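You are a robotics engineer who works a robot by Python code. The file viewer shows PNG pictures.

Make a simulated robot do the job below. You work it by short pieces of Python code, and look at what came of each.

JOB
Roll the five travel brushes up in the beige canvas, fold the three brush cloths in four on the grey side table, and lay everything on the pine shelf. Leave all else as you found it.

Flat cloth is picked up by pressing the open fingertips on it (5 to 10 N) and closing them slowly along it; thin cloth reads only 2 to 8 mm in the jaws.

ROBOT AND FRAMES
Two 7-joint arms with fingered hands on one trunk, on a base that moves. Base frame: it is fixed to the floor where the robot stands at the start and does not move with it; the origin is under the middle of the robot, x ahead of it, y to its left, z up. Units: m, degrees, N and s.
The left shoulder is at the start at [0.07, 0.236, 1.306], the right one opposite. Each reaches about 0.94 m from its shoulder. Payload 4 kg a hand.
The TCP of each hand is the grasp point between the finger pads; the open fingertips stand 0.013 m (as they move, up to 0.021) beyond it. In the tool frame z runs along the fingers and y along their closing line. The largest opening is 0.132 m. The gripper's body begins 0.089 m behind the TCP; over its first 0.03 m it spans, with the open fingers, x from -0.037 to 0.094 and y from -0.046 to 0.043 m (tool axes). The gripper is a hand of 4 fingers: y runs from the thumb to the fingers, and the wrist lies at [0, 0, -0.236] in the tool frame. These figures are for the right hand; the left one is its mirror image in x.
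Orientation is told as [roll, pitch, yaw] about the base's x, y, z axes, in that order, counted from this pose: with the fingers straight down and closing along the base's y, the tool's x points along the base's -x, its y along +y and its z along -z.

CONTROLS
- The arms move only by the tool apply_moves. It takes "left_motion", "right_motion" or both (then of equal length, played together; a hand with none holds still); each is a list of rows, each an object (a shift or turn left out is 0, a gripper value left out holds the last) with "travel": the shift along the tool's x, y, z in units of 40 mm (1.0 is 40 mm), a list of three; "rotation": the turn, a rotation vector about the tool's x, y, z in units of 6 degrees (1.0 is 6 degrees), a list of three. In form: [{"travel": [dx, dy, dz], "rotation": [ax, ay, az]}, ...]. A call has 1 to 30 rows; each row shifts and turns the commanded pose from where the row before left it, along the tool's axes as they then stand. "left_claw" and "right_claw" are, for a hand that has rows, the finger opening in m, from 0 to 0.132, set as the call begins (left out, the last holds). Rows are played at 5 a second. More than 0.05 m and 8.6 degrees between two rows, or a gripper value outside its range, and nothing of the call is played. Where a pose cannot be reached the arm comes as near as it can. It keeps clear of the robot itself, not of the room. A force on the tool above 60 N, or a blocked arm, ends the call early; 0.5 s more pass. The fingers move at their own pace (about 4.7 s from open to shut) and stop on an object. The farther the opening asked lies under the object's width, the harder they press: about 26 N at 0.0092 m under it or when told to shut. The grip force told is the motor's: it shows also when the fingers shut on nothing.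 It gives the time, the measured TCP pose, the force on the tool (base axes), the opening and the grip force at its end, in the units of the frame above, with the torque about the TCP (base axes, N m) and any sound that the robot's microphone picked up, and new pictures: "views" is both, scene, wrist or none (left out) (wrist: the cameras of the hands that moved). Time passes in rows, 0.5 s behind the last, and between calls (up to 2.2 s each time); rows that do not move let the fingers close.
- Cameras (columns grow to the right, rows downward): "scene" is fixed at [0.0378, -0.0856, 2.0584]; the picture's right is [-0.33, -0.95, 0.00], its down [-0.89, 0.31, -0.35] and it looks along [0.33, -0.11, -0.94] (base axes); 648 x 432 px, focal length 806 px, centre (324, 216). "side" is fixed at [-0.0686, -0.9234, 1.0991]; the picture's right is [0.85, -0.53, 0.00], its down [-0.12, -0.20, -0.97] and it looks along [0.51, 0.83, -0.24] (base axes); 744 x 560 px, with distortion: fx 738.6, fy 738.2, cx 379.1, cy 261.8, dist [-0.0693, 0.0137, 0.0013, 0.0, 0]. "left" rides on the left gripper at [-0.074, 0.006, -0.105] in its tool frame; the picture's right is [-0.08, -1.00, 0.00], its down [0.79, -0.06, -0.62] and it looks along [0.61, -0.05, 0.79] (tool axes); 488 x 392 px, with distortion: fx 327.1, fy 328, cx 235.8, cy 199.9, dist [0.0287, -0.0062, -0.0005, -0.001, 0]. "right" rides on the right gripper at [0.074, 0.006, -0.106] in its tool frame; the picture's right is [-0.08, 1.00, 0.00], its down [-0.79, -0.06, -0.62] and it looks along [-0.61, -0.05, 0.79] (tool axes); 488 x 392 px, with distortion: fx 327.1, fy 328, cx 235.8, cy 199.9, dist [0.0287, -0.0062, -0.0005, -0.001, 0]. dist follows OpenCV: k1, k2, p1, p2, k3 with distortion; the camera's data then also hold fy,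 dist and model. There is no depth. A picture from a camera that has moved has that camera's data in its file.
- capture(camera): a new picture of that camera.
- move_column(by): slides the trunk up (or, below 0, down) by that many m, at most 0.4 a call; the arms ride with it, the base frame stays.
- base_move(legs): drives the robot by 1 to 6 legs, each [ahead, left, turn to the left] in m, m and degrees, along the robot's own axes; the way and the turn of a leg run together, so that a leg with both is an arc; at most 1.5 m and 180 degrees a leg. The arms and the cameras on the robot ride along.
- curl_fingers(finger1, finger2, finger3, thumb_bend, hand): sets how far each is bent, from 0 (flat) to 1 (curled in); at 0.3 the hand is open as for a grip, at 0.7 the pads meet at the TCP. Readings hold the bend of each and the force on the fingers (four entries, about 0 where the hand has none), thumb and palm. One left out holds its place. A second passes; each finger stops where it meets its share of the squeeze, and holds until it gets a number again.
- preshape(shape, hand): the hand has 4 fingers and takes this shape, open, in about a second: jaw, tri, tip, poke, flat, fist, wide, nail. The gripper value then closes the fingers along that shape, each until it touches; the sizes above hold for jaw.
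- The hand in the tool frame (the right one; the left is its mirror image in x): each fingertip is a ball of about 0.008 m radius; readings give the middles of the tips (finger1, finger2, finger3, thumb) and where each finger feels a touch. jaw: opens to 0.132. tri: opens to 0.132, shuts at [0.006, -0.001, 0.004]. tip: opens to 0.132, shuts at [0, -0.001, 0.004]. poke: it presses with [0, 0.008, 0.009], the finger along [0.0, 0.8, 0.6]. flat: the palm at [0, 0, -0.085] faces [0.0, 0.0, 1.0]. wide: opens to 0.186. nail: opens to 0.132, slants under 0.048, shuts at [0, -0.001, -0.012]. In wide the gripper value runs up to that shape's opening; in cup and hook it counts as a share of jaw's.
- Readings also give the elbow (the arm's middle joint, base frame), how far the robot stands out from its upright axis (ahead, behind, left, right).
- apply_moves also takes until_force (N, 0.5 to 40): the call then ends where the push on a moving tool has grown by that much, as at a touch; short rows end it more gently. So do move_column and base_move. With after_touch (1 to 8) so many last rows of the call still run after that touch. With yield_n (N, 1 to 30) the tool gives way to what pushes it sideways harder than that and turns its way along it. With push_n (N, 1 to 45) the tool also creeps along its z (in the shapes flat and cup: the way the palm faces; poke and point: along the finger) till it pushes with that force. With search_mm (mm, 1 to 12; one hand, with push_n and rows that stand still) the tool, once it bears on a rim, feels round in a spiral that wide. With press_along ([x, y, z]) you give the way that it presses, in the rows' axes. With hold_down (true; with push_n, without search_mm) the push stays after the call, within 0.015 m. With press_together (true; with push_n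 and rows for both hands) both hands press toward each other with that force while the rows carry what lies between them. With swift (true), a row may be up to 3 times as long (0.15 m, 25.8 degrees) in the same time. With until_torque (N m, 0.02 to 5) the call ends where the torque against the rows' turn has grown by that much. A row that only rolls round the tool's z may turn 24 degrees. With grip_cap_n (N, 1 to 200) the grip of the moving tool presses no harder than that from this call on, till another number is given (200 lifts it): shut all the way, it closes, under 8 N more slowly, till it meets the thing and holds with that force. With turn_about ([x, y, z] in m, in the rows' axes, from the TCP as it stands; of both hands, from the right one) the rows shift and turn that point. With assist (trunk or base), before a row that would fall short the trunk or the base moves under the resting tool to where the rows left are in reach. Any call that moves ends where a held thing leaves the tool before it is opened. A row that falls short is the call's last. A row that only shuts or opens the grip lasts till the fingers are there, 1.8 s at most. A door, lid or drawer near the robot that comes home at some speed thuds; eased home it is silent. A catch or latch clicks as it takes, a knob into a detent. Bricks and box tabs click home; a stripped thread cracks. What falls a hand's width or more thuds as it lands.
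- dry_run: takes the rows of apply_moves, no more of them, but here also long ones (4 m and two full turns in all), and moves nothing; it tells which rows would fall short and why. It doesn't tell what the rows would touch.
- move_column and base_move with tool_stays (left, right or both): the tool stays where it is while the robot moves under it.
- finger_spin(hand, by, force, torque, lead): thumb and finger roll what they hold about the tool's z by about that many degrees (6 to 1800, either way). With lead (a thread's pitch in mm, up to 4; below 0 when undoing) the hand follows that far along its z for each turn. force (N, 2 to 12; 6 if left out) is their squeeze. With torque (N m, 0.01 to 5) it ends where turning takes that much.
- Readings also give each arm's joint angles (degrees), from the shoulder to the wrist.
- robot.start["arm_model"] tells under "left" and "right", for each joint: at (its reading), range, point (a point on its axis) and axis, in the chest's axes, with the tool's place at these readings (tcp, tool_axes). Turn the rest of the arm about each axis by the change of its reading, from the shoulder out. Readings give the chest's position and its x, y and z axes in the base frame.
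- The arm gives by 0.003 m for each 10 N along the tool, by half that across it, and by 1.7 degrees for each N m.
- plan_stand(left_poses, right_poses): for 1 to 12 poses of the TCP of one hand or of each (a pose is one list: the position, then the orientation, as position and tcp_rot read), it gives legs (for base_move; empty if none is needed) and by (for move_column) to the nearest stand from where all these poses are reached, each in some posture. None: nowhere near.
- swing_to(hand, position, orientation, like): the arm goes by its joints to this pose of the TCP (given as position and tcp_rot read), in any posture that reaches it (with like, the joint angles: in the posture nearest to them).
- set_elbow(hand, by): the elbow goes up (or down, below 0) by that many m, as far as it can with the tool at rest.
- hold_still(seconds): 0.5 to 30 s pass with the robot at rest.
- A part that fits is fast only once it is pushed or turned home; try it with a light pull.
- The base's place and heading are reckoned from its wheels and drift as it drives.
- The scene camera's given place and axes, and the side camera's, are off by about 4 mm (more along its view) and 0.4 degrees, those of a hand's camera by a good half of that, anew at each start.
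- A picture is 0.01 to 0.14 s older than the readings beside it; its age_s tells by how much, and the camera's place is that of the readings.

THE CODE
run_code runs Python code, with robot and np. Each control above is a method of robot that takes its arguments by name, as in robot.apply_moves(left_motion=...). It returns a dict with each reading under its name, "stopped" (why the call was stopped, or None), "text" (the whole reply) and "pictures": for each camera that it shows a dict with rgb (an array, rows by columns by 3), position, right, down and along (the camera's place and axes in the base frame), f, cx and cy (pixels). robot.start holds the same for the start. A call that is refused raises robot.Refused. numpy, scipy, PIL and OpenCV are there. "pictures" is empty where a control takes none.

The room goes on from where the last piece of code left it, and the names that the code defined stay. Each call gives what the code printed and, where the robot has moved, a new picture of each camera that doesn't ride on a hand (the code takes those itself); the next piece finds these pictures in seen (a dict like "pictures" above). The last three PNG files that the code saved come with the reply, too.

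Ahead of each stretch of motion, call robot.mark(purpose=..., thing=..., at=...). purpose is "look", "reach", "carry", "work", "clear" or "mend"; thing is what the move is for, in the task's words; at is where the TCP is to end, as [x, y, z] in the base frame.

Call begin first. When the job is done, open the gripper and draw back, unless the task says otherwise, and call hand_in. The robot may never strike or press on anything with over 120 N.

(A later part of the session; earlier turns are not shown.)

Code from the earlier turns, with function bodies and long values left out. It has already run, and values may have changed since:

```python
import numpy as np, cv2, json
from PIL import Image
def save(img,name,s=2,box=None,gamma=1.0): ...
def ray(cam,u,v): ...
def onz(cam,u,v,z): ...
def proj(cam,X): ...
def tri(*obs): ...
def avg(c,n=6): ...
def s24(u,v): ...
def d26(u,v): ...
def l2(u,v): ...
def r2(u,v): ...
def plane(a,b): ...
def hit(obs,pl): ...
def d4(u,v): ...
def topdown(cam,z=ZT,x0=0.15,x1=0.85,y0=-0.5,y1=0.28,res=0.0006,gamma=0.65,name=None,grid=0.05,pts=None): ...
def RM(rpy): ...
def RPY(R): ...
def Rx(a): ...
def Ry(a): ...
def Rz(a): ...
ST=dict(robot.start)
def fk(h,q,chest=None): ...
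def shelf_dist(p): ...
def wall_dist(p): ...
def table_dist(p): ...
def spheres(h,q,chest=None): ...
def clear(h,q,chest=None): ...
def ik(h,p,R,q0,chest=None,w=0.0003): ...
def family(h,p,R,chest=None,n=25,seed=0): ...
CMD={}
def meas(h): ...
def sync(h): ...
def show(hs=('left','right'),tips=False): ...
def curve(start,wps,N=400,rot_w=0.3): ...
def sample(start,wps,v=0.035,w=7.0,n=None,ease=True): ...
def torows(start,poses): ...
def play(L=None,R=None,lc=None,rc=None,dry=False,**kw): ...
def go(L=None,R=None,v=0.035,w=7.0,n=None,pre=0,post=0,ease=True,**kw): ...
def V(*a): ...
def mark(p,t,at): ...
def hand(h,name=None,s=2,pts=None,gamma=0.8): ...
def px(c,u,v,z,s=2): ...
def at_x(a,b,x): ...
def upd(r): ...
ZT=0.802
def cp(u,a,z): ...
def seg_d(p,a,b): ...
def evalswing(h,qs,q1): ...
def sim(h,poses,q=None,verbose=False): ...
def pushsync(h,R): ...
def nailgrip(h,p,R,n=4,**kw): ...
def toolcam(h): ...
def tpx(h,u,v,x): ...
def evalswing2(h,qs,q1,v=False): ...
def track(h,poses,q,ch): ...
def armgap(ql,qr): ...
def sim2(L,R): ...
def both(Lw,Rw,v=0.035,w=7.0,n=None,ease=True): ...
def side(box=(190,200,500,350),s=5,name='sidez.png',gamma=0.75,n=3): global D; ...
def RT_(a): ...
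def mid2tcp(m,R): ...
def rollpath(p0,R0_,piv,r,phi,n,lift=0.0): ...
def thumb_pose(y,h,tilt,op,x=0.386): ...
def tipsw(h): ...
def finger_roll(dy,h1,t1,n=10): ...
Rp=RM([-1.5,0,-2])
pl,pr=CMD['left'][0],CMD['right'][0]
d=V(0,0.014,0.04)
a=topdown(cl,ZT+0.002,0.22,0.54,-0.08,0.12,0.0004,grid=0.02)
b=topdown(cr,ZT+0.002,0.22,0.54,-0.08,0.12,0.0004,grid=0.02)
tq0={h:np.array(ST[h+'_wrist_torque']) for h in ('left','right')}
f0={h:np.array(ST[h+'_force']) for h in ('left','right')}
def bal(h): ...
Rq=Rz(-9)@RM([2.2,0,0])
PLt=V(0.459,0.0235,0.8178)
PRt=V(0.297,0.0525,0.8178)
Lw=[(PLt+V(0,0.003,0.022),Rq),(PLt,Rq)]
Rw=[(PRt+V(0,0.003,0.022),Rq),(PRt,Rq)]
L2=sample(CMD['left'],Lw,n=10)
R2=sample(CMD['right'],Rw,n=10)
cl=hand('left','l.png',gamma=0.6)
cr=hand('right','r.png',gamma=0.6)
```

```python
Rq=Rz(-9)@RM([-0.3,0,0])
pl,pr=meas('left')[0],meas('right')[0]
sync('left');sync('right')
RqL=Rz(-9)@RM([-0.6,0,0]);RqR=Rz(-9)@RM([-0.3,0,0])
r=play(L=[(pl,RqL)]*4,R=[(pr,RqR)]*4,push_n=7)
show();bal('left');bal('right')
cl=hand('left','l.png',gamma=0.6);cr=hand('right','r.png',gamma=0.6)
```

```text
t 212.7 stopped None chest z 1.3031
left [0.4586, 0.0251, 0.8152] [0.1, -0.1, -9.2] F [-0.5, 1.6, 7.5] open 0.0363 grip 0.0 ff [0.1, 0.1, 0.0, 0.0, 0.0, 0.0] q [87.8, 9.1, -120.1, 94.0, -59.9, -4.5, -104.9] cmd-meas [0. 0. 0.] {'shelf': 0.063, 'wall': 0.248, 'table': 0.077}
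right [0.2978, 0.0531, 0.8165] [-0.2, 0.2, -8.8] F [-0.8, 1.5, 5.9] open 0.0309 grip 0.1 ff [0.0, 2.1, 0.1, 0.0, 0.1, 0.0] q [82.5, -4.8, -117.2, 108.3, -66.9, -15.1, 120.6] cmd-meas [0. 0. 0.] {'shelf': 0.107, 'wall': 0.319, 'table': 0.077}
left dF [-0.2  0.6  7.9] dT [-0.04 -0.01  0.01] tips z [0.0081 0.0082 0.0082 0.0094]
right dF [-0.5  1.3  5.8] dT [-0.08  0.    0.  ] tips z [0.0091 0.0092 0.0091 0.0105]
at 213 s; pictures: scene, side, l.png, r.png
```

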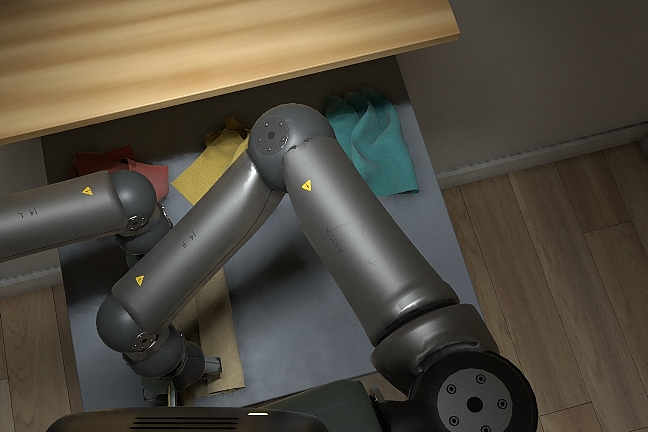

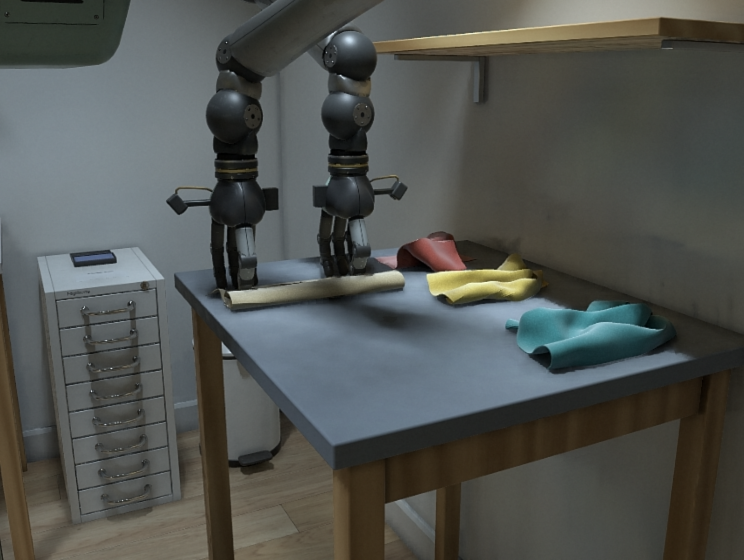

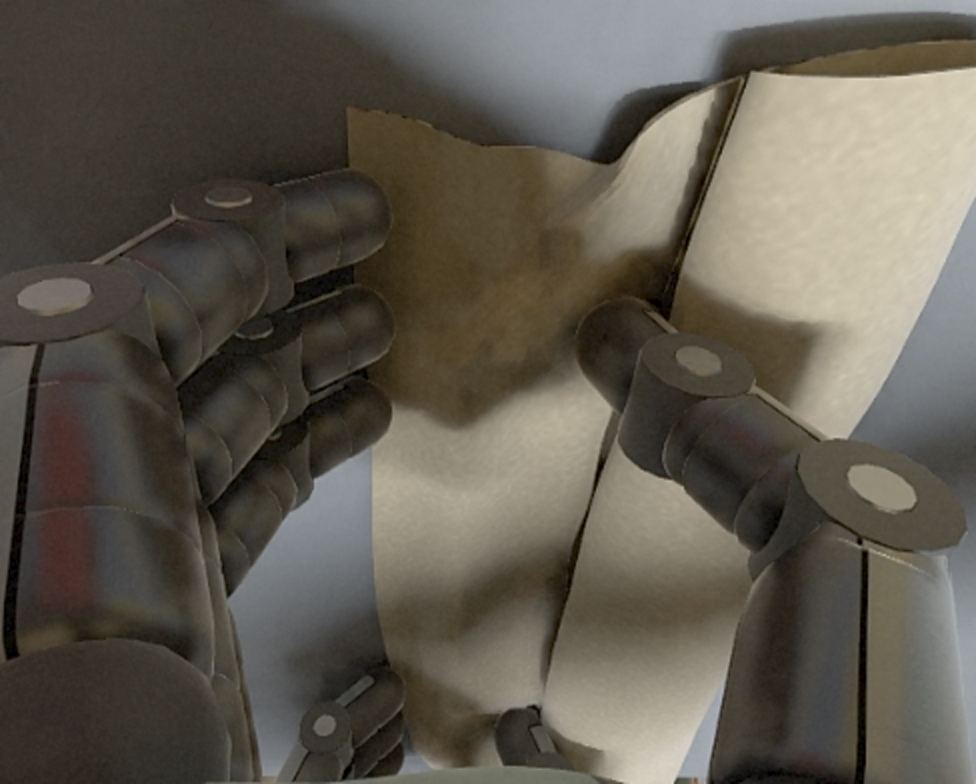

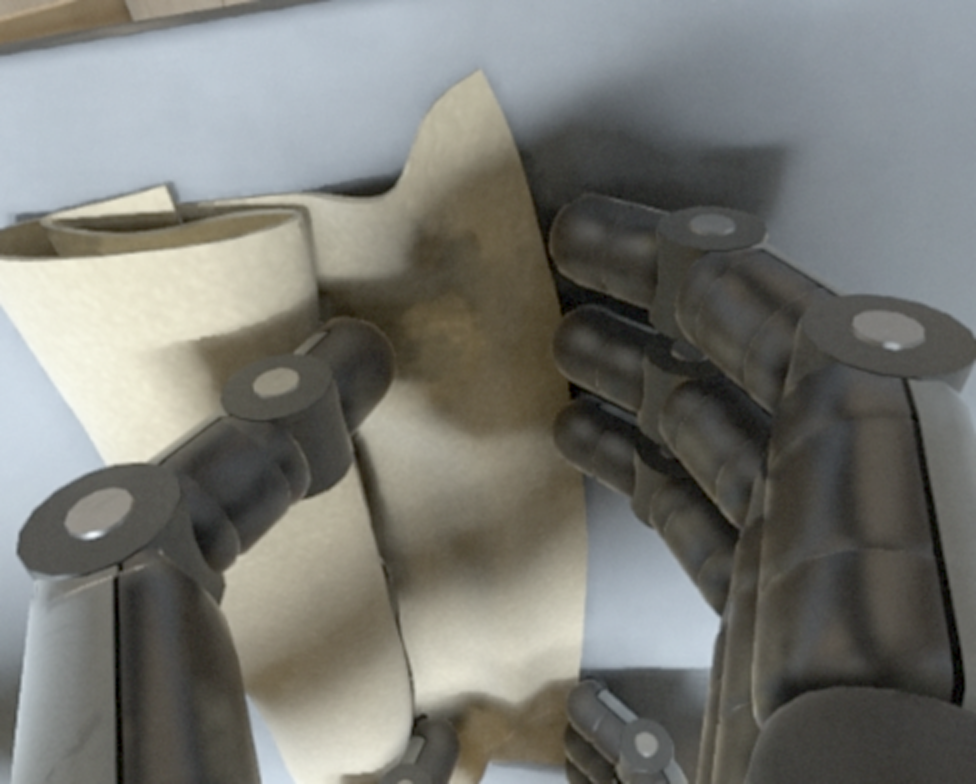

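```python
pl,pr=meas('left')[0],meas('right')[0]
sync('left');sync('right')
RqL=Rz(-9)@RM([-0.5,0,0]);RqR=Rz(-9)@RM([-0.8,0,0])
n=11
r=play(L=[(pl+V(-0.002,0,0)*min(1,i/8),RqL) for i in range(1,n+1)],R=[(pr+V(0.002,0,0)*min(1,i/8),RqR) for i in range(1,n+1)],lc=0,rc=0,push_n=7,grip_cap_n=7.5)
show(tips=True);bal('left');bal('right')
cl=hand('left','l.png',gamma=0.5);cr=hand('right','r.png',gamma=0.5)
side((190,220,470,340),5)
```

```text
t 215.3 stopped None chest z 1.3031
left [0.4571, 0.0245, 0.8154] [-0.6, 0.0, -9.3] F [-1.4, -0.1, 5.9] open 0.0 grip 7.4 ff [0.0, 0.0, 0.0, 0.1, 0.0, 0.1] q [87.7, 9.7, -119.9, 94.5, -59.4, -4.5, -105.1] cmd-meas [0. 0. 0.] {'shelf': 0.064, 'wall': 0.25, 'table': 0.077}
   tips [[-0.022, 0.0019, 0.0037], [0.0003, 0.0093, 0.0052], [0.0226, -0.0003, 0.0046], [-0.0004, -0.0093, 0.0041]] bend [0.73, 0.69, 0.73, 0.7]
right [0.2989, 0.0523, 0.8165] [-0.6, -0.1, -8.8] F [-0.2, -0.1, 6.5] open 0.0 grip 7.3 ff [0.1, 2.5, 0.0, 0.0, 0.1, 0.0] q [82.6, -5.2, -117.2, 108.0, -67.5, -14.9, 120.8] cmd-meas [0. 0. 0.] {'shelf': 0.108, 'wall': 0.319, 'table': 0.078}
   tips [[0.0228, -0.0015, 0.0035], [0.0002, 0.0077, 0.0063], [-0.0227, 0.0011, 0.005], [0.0003, -0.011, 0.0039]] bend [0.74, 0.7, 0.72, 0.69]
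left dF [-1.1 -1.1  6.3] dT [ 0.04 -0.07 -0.02] tips z [0.0097 0.0081 0.0088 0.0094]
right dF [ 0.1 -0.3  6.4] dT [0.02 0.03 0.02] tips z [0.011  0.0081 0.0095 0.0107]
at 215 s; pictures: scene, side, l.png, r.png, sidez.png
```

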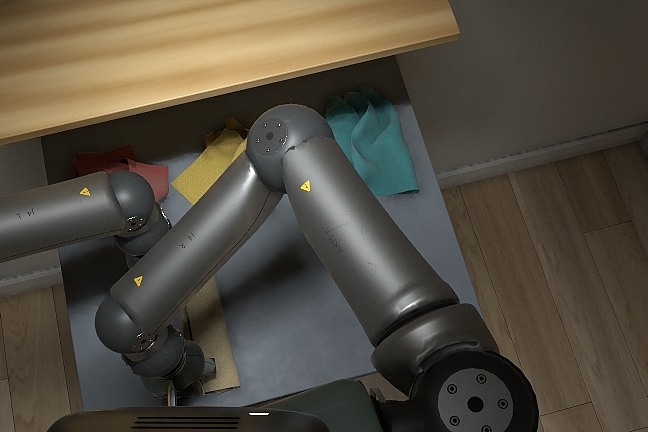

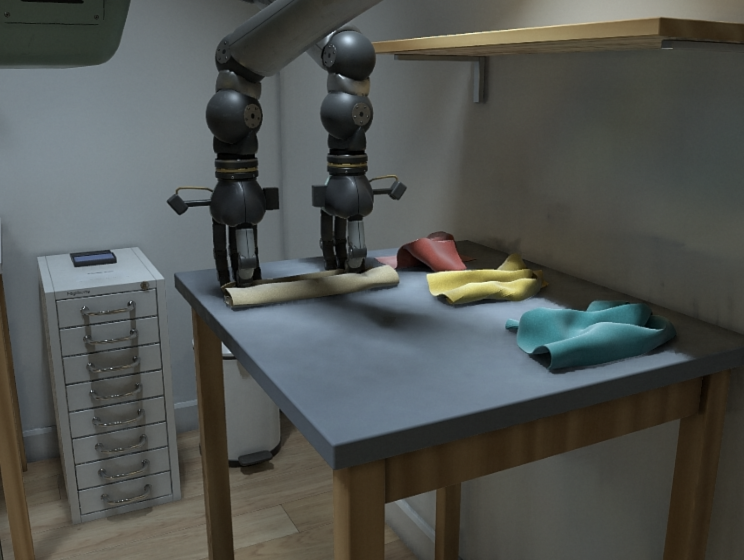

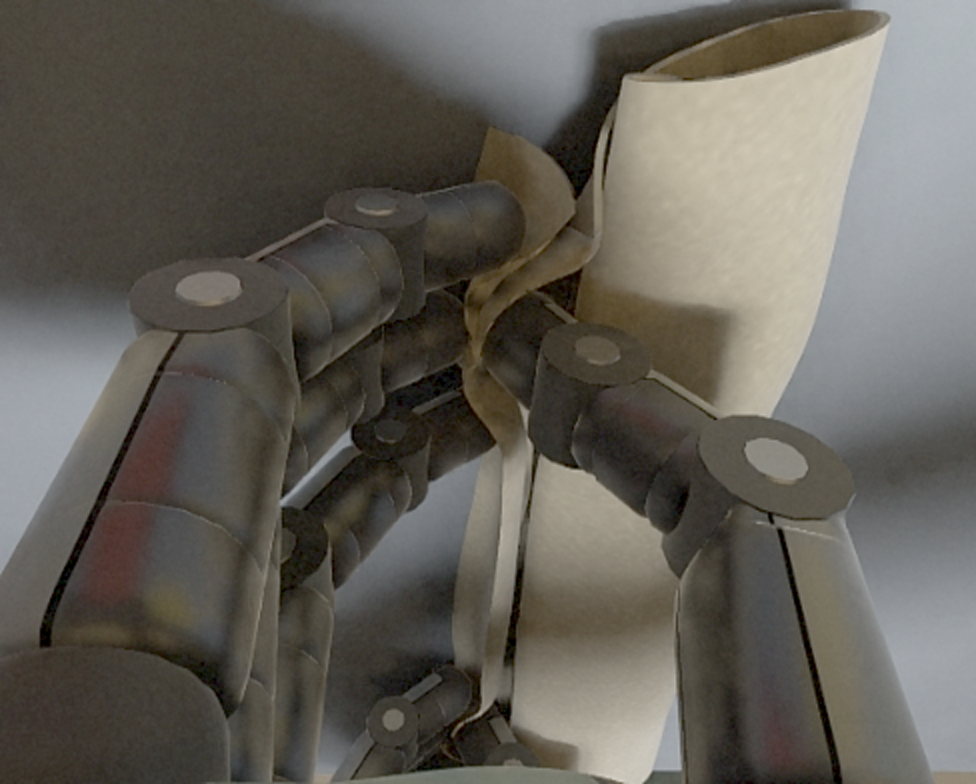

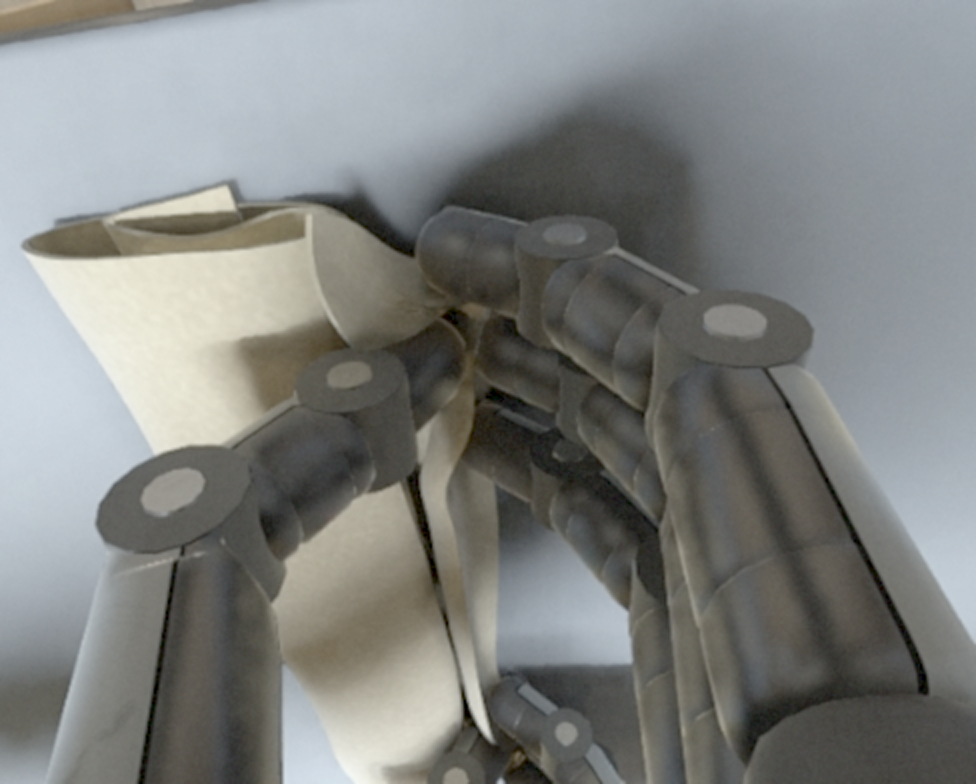

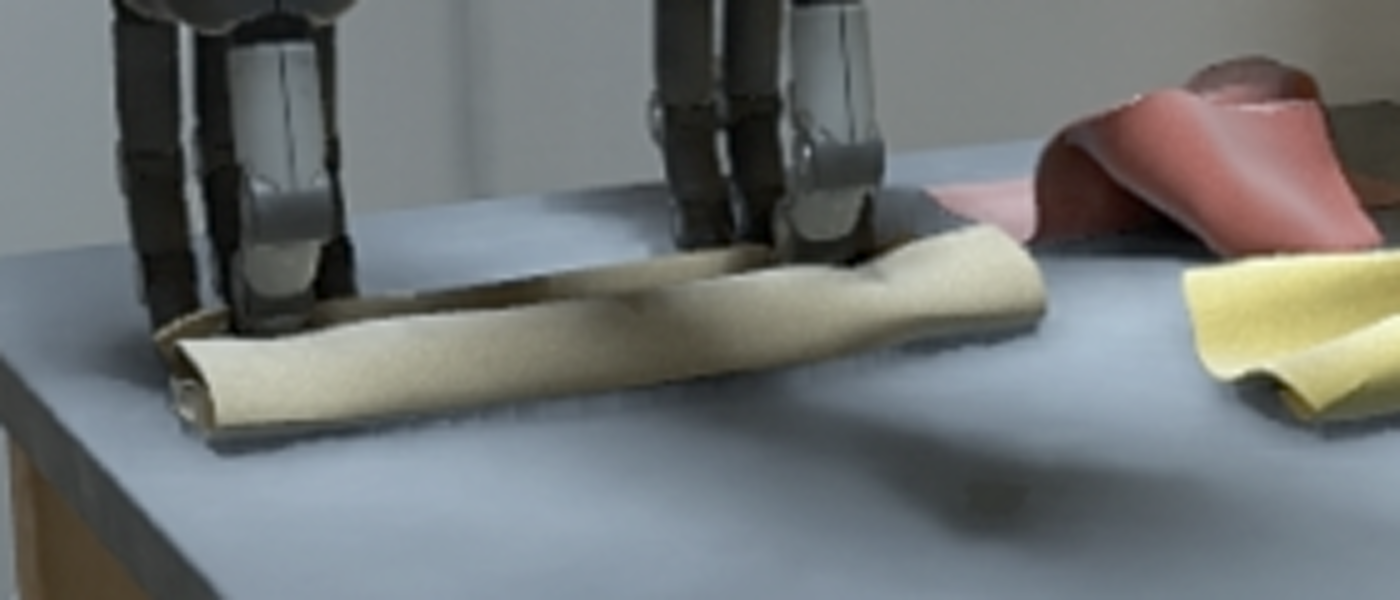

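```python
pushsync('left',RqL);pushsync('right',RqR)
pl,pr=CMD['left'][0],CMD['right'][0]
e2=Rz(-9)@V(0,1,0);e1=Rz(-9)@V(1,0,0)
d=e2*0.014+V(0,0,0.055)
mark('mend','beige canvas tail',list(pl+d))
r=go(L=[(pl+d-e1*0.002,RqL)],R=[(pr+d+e1*0.002,RqR)],n=8,grip_cap_n=9)
show(tips=True);bal('left');bal('right')
cl=hand('left','l.png',gamma=0.6);cr=hand('right','r.png',gamma=0.6)
side((190,220,470,340),5)
```

```text
t 217.3 stopped None chest z 1.303
left [0.4573, 0.0392, 0.8683] [-0.5, 0.0, -9.2] F [-0.8, 0.7, -0.6] open 0.0 grip 9.0 ff [0.1, 0.1, 0.0, 0.0, 0.0, 0.0] q [93.4, 13.7, -116.9, 101.6, -63.3, -1.9, -102.5] cmd-meas [ 0.  -0.6  2.1] {'shelf': 0.069, 'wall': 0.251, 'table': 0.13}
   tips [[-0.0232, 0.0013, 0.0038], [-0.0005, 0.0106, 0.0056], [0.0231, -0.0023, 0.0042], [0.0, -0.0074, 0.0036]] bend [0.73, 0.68, 0.74, 0.7]
right [0.3031, 0.0654, 0.8696] [-0.8, -0.1, -8.7] F [0.2, 0.1, -0.5] open 0.0 grip 9.0 ff [0.1, 0.1, 0.0, 0.0, 0.1, 0.0] q [89.2, -6.4, -112.3, 111.5, -70.2, -8.5, 125.3] cmd-meas [-0.   0.4  1.9] {'shelf': 0.129, 'wall': 0.316, 'table': 0.131}
   tips [[0.0227, -0.0018, 0.0033], [0.0002, 0.0079, 0.0063], [-0.0231, -0.0001, 0.004], [0.0004, -0.0099, 0.0045]] bend [0.74, 0.69, 0.73, 0.7]
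left dF [-0.5 -0.3 -0.2] dT [ 0.05  0.   -0.01] tips z [0.0625 0.0606 0.0621 0.0628]
right dF [ 0.5 -0.1 -0.6] dT [0.02 0.   0.  ] tips z [0.0643 0.0612 0.0636 0.0632]
at 218 s; pictures: scene, side, l.png, r.png, sidez.png
```

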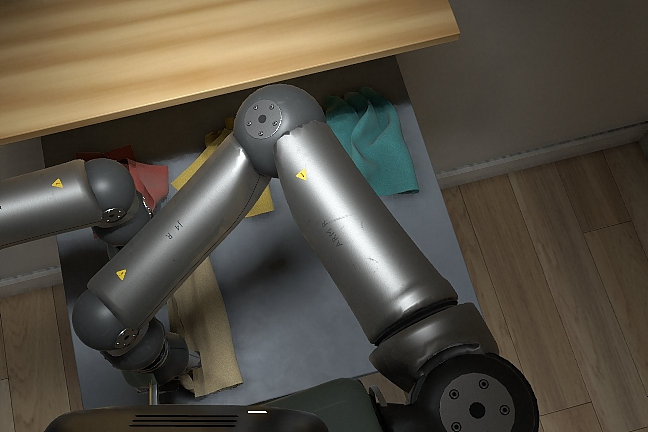

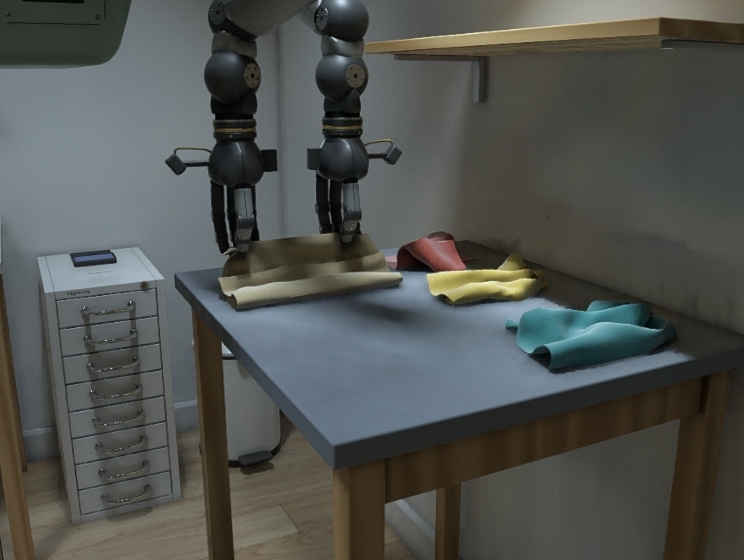

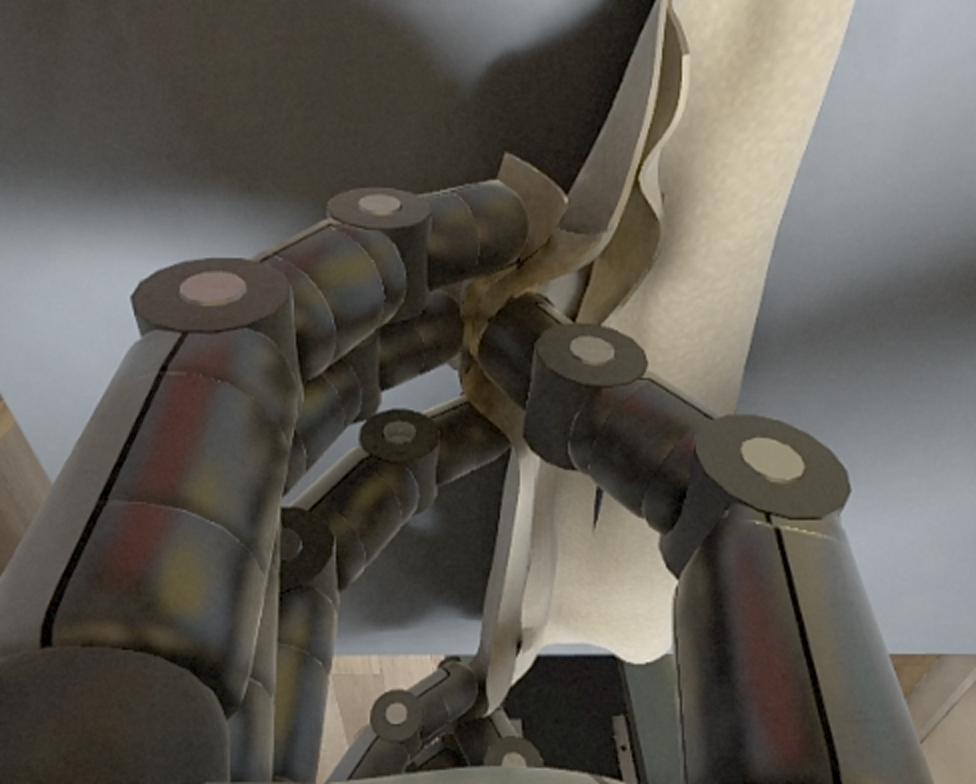

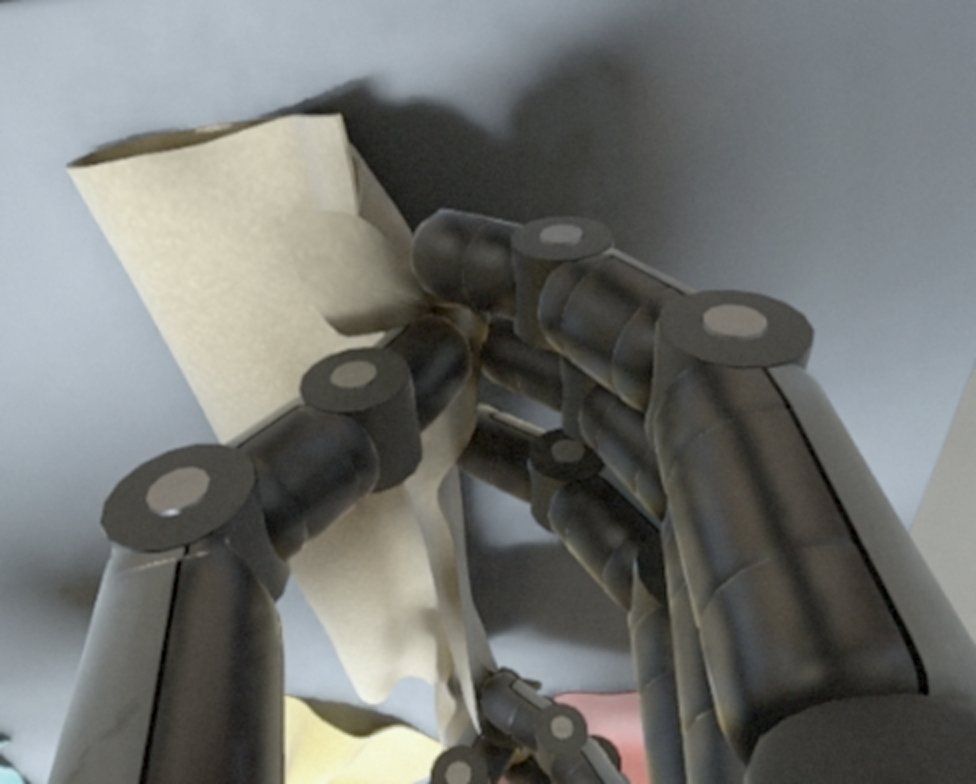

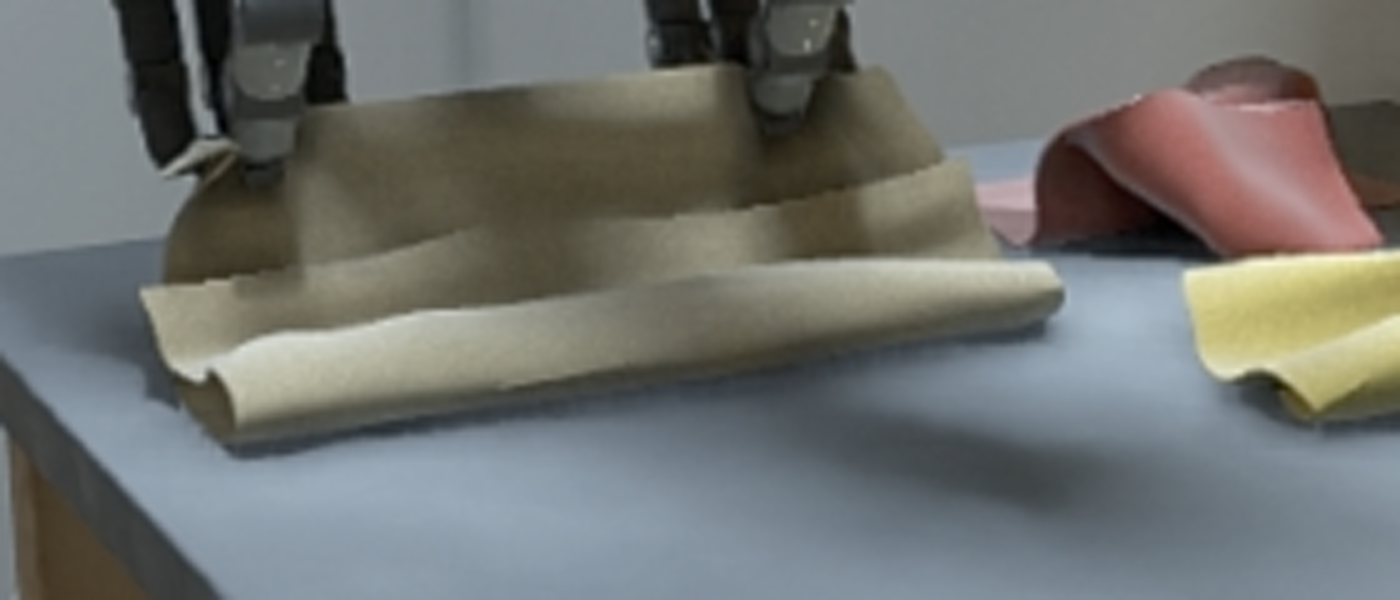

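```python
pl,pr=CMD['left'][0],CMD['right'][0]
d=e2*0.010+V(0,0,0.035)
mark('mend','beige canvas tail',list(pl+d))
r=go(L=[(pl+d,RqL)],R=[(pr+d,RqR)],n=7)
show();bal('left');bal('right')
cl=hand('left','l.png',gamma=0.6);cr=hand('right','r.png',gamma=0.6)
side((190,200,470,320),5)
```

```text
t 219.8 stopped None chest z 1.3042
left [0.4587, 0.0491, 0.9031] [-0.5, 0.1, -9.3] F [-1.1, 0.5, -0.2] open 0.0 grip 8.5 ff [0.1, 0.0, 0.0, 0.0, 0.0, 0.1] q [97.0, 16.2, -115.0, 105.2, -65.7, 0.6, -101.7] cmd-meas [ 0.2 -0.6  2.3] {'shelf': 0.071, 'wall': 0.25, 'table': 0.164}
right [0.3044, 0.0753, 0.9043] [-0.7, -0.1, -8.7] F [0.3, 0.2, -0.4] open 0.0 grip 9.1 ff [0.0, 0.0, 0.0, 0.1, 0.0, 0.1] q [95.4, -7.9, -110.5, 113.1, -69.0, -3.0, 128.2] cmd-meas [0.2 0.4 2.2] {'shelf': 0.158, 'wall': 0.318, 'table': 0.166}
left dF [-0.8 -0.5  0.2] dT [ 0.1  -0.03 -0.01] tips z [0.0972 0.0954 0.097  0.0976]
right dF [ 0.6  0.  -0.5] dT [0. 0. 0.] tips z [0.099  0.0959 0.0983 0.0979]
at 220 s; pictures: scene, side, l.png, r.png, sidez.png
```

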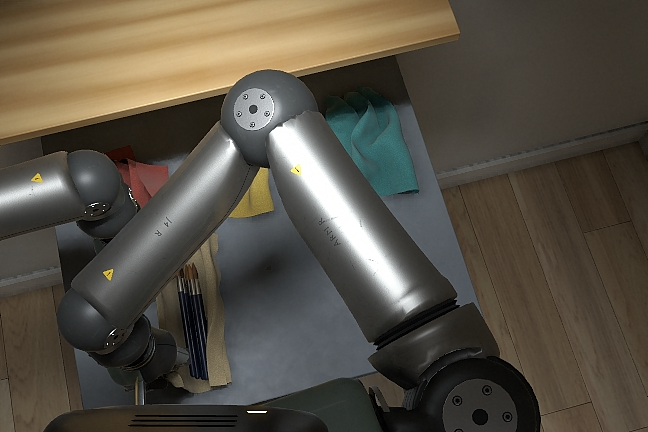

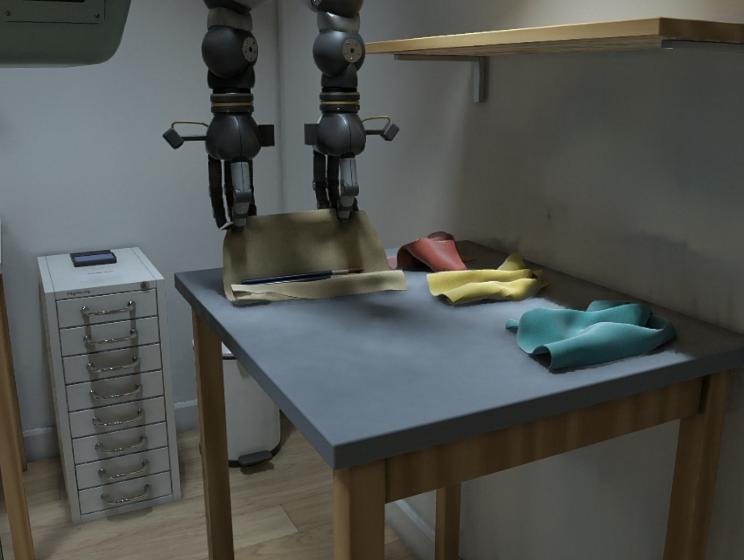

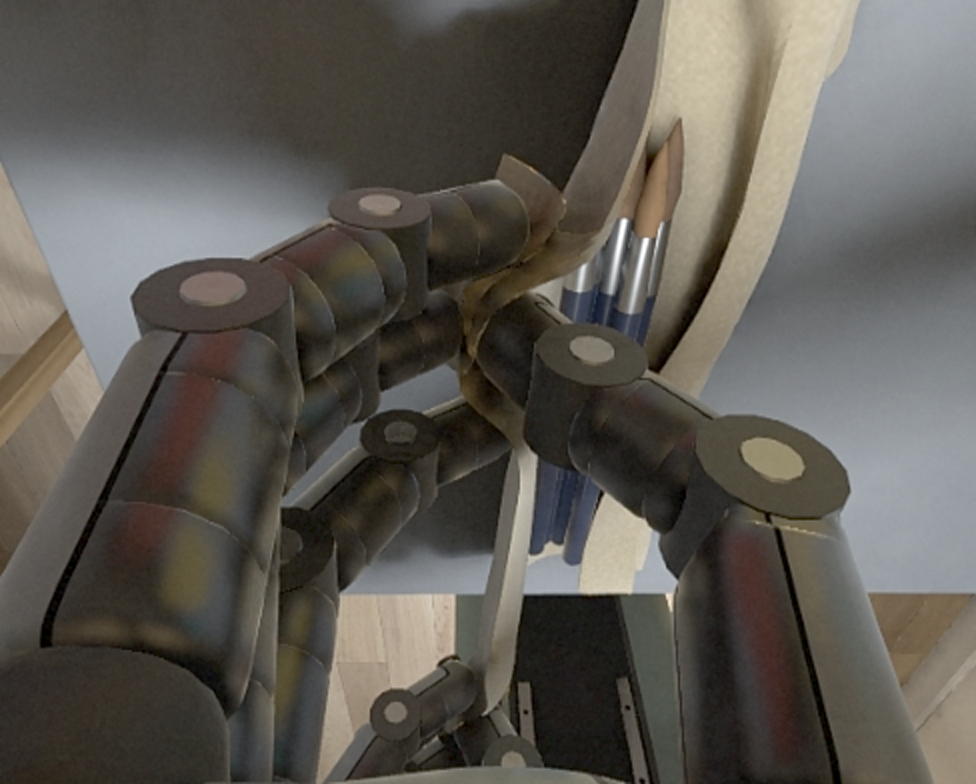

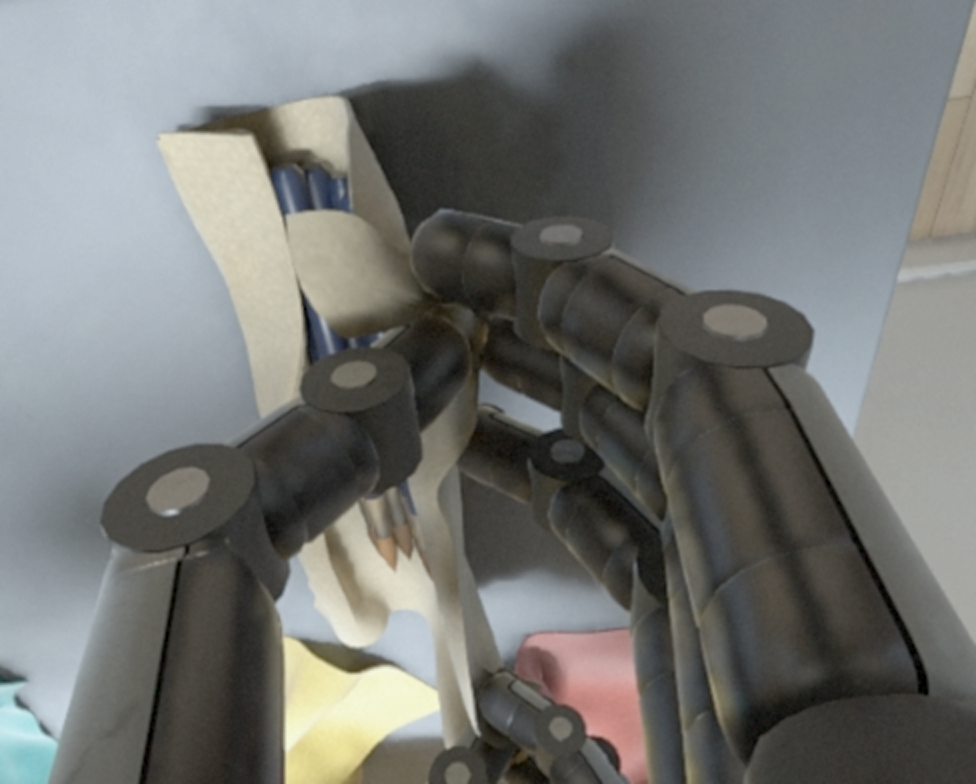

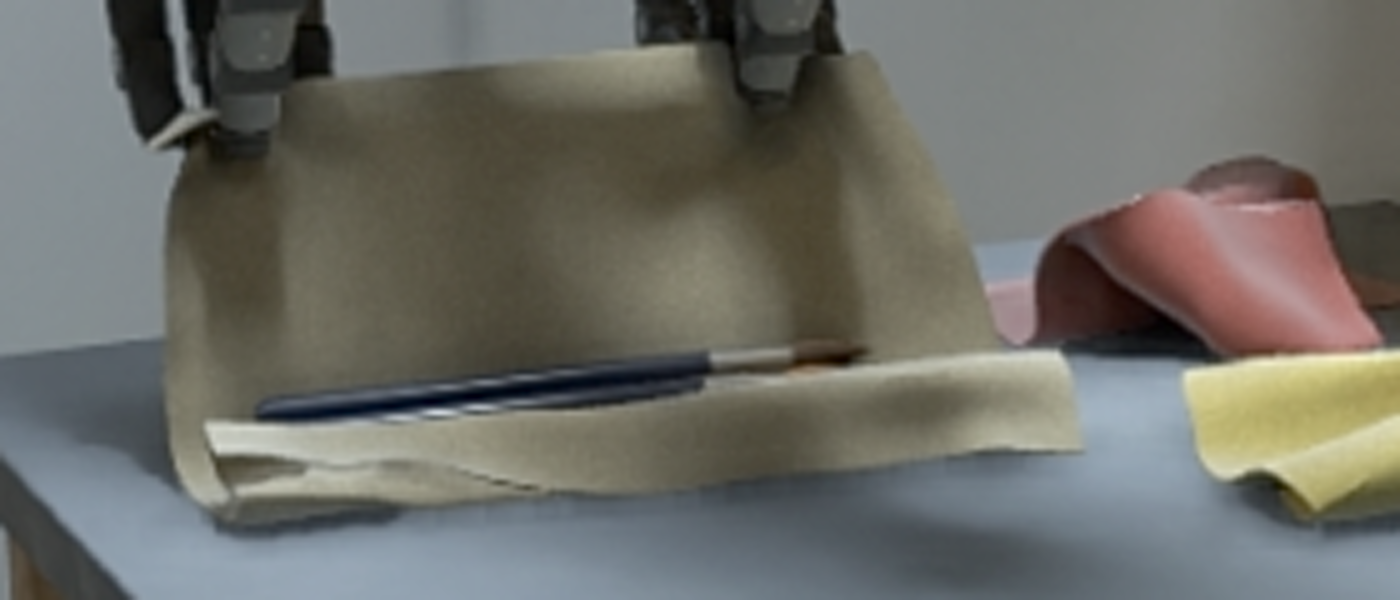

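```python
S=avg('scene',4)
topdown(S,ZT+0.01,0.22,0.55,-0.08,0.12,0.0003,name='td.png',grid=0.02)
side((210,255,310,315),12)
a=cr['rgb'][30:200,60:220];save(a,'r2.png',6,gamma=0.8)
```

```text
at 220 s; pictures: td.png, sidez.png, r2.png
```

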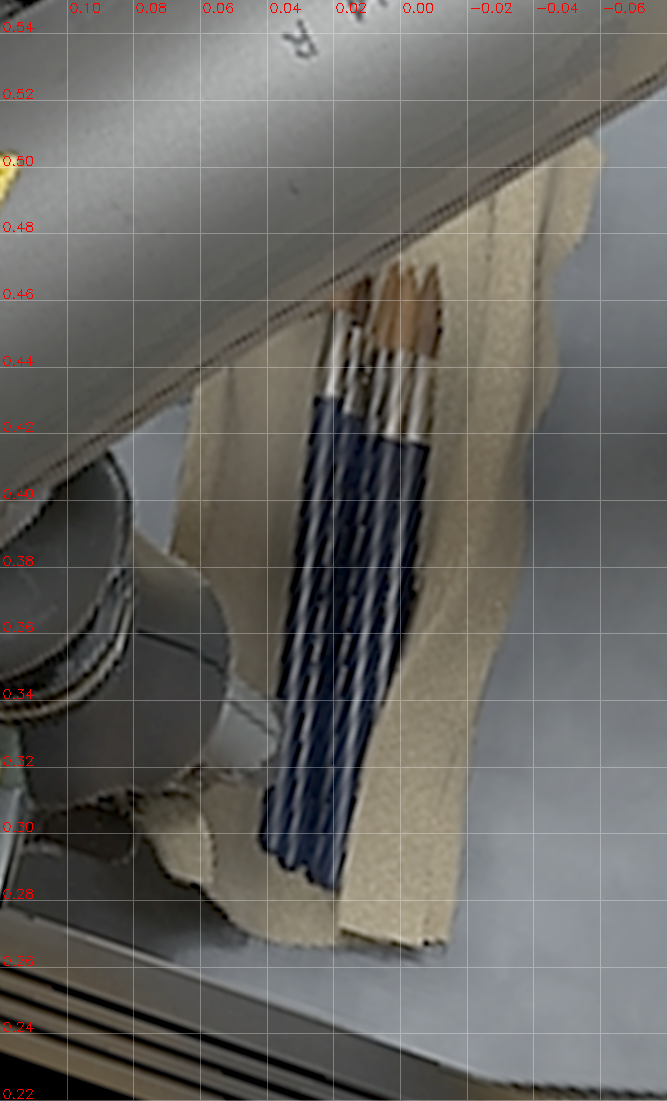

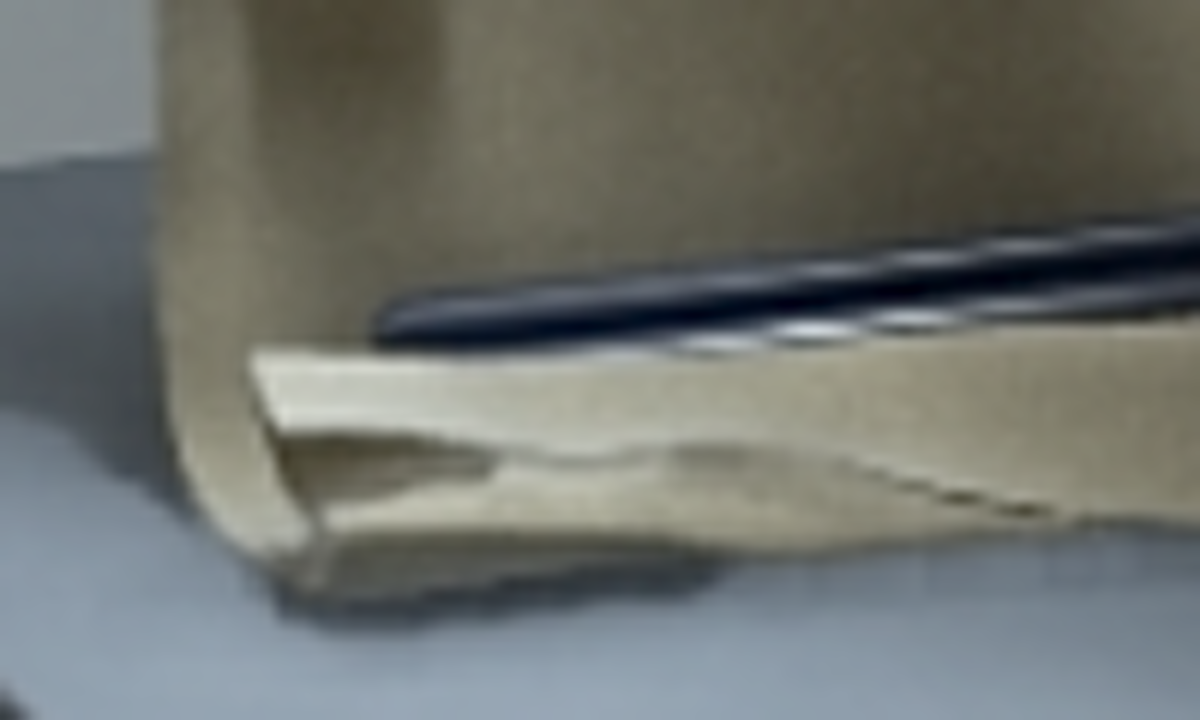

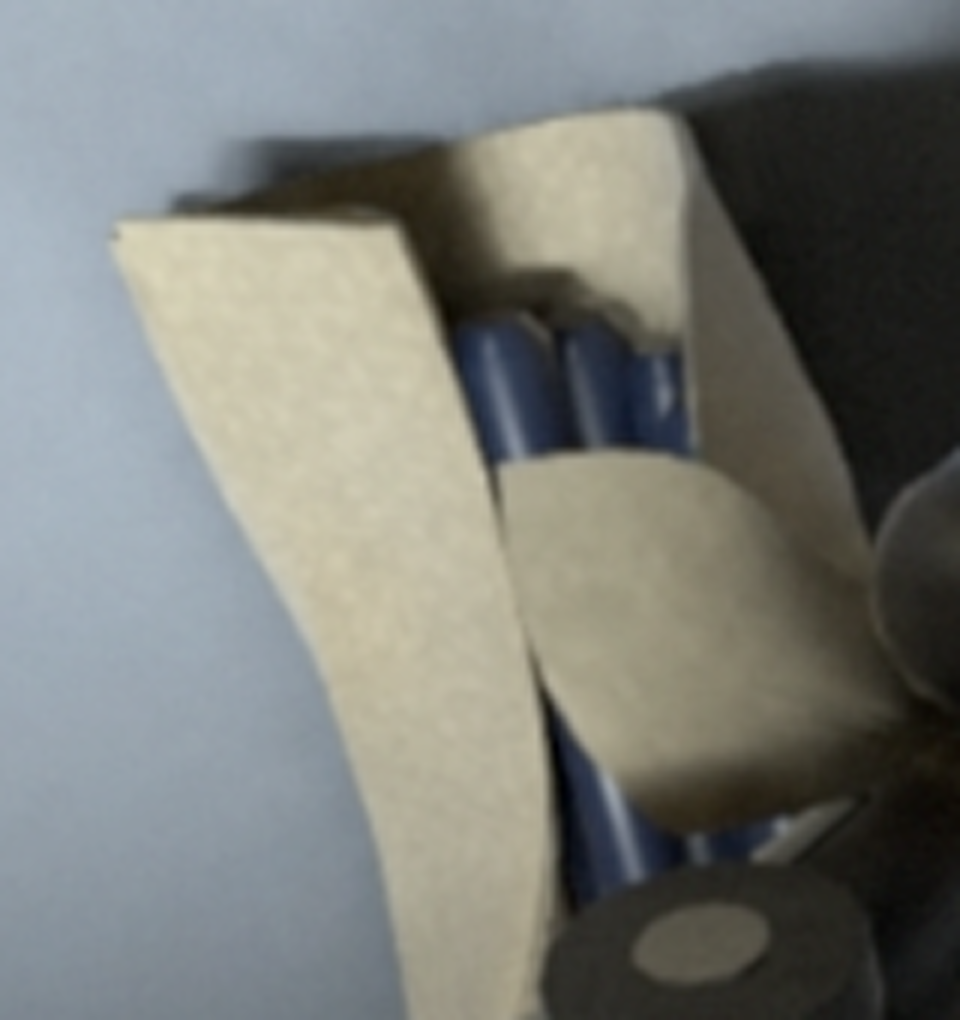

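```python
pl,pr=CMD['left'][0],CMD['right'][0]
mark('mend','beige canvas tail',list(pl+V(0,0.004,0.02)))
r=go(L=[(pl+e2*0.006+V(0,0,0.019),RqL)],R=[(pr+e2*0.002+V(0,0,0.026),RqR)],n=7)
show();
cl=hand('left','l.png',gamma=0.6);cr=hand('right','r.png',gamma=0.6)
S=avg('scene',4)
a=topdown(S,ZT+0.01,0.22,0.55,-0.08,0.12,0.0004,grid=0.02)
D=avg('side',3);b=cv2.resize(D['rgb'][200:320,200:430],None,fx=4,fy=4,interpolation=cv2.INTER_CUBIC);b=(255*(b/255.)**0.75).astype(np.uint8)
im=np.zeros((a.shape[0],a.shape[1]+b.shape[1],3),np.uint8);im[:,:a.shape[1]]=a;im[:b.shape[0],a.shape[1]:]=b
Image.fromarray(im).save('td.png')
```

```text
t 221.7 stopped None chest z 1.3042
left [0.4596, 0.0553, 0.9223] [-0.5, 0.0, -9.3] F [-1.0, 0.9, -0.3] open 0.0 grip 8.7 ff [0.0, 0.1, 0.1, 0.0, 0.0, 0.0] q [99.0, 17.8, -113.9, 106.9, -67.0, 2.2, -101.4] cmd-meas [ 0.2 -0.9  2.1] {'shelf': 0.07, 'wall': 0.249, 'table': 0.183}
right [0.3046, 0.0771, 0.9302] [-0.7, -0.1, -8.7] F [0.6, 0.5, -0.5] open 0.0 grip 8.8 ff [0.1, 0.0, 0.0, 0.0, 0.1, 0.0] q [97.8, -7.2, -107.3, 114.7, -70.9, -0.3, 129.5] cmd-meas [0.3 0.6 2.3] {'shelf': 0.17, 'wall': 0.319, 'table': 0.191}
at 222 s; pictures: scene, side, l.png, r.png, td.png
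```

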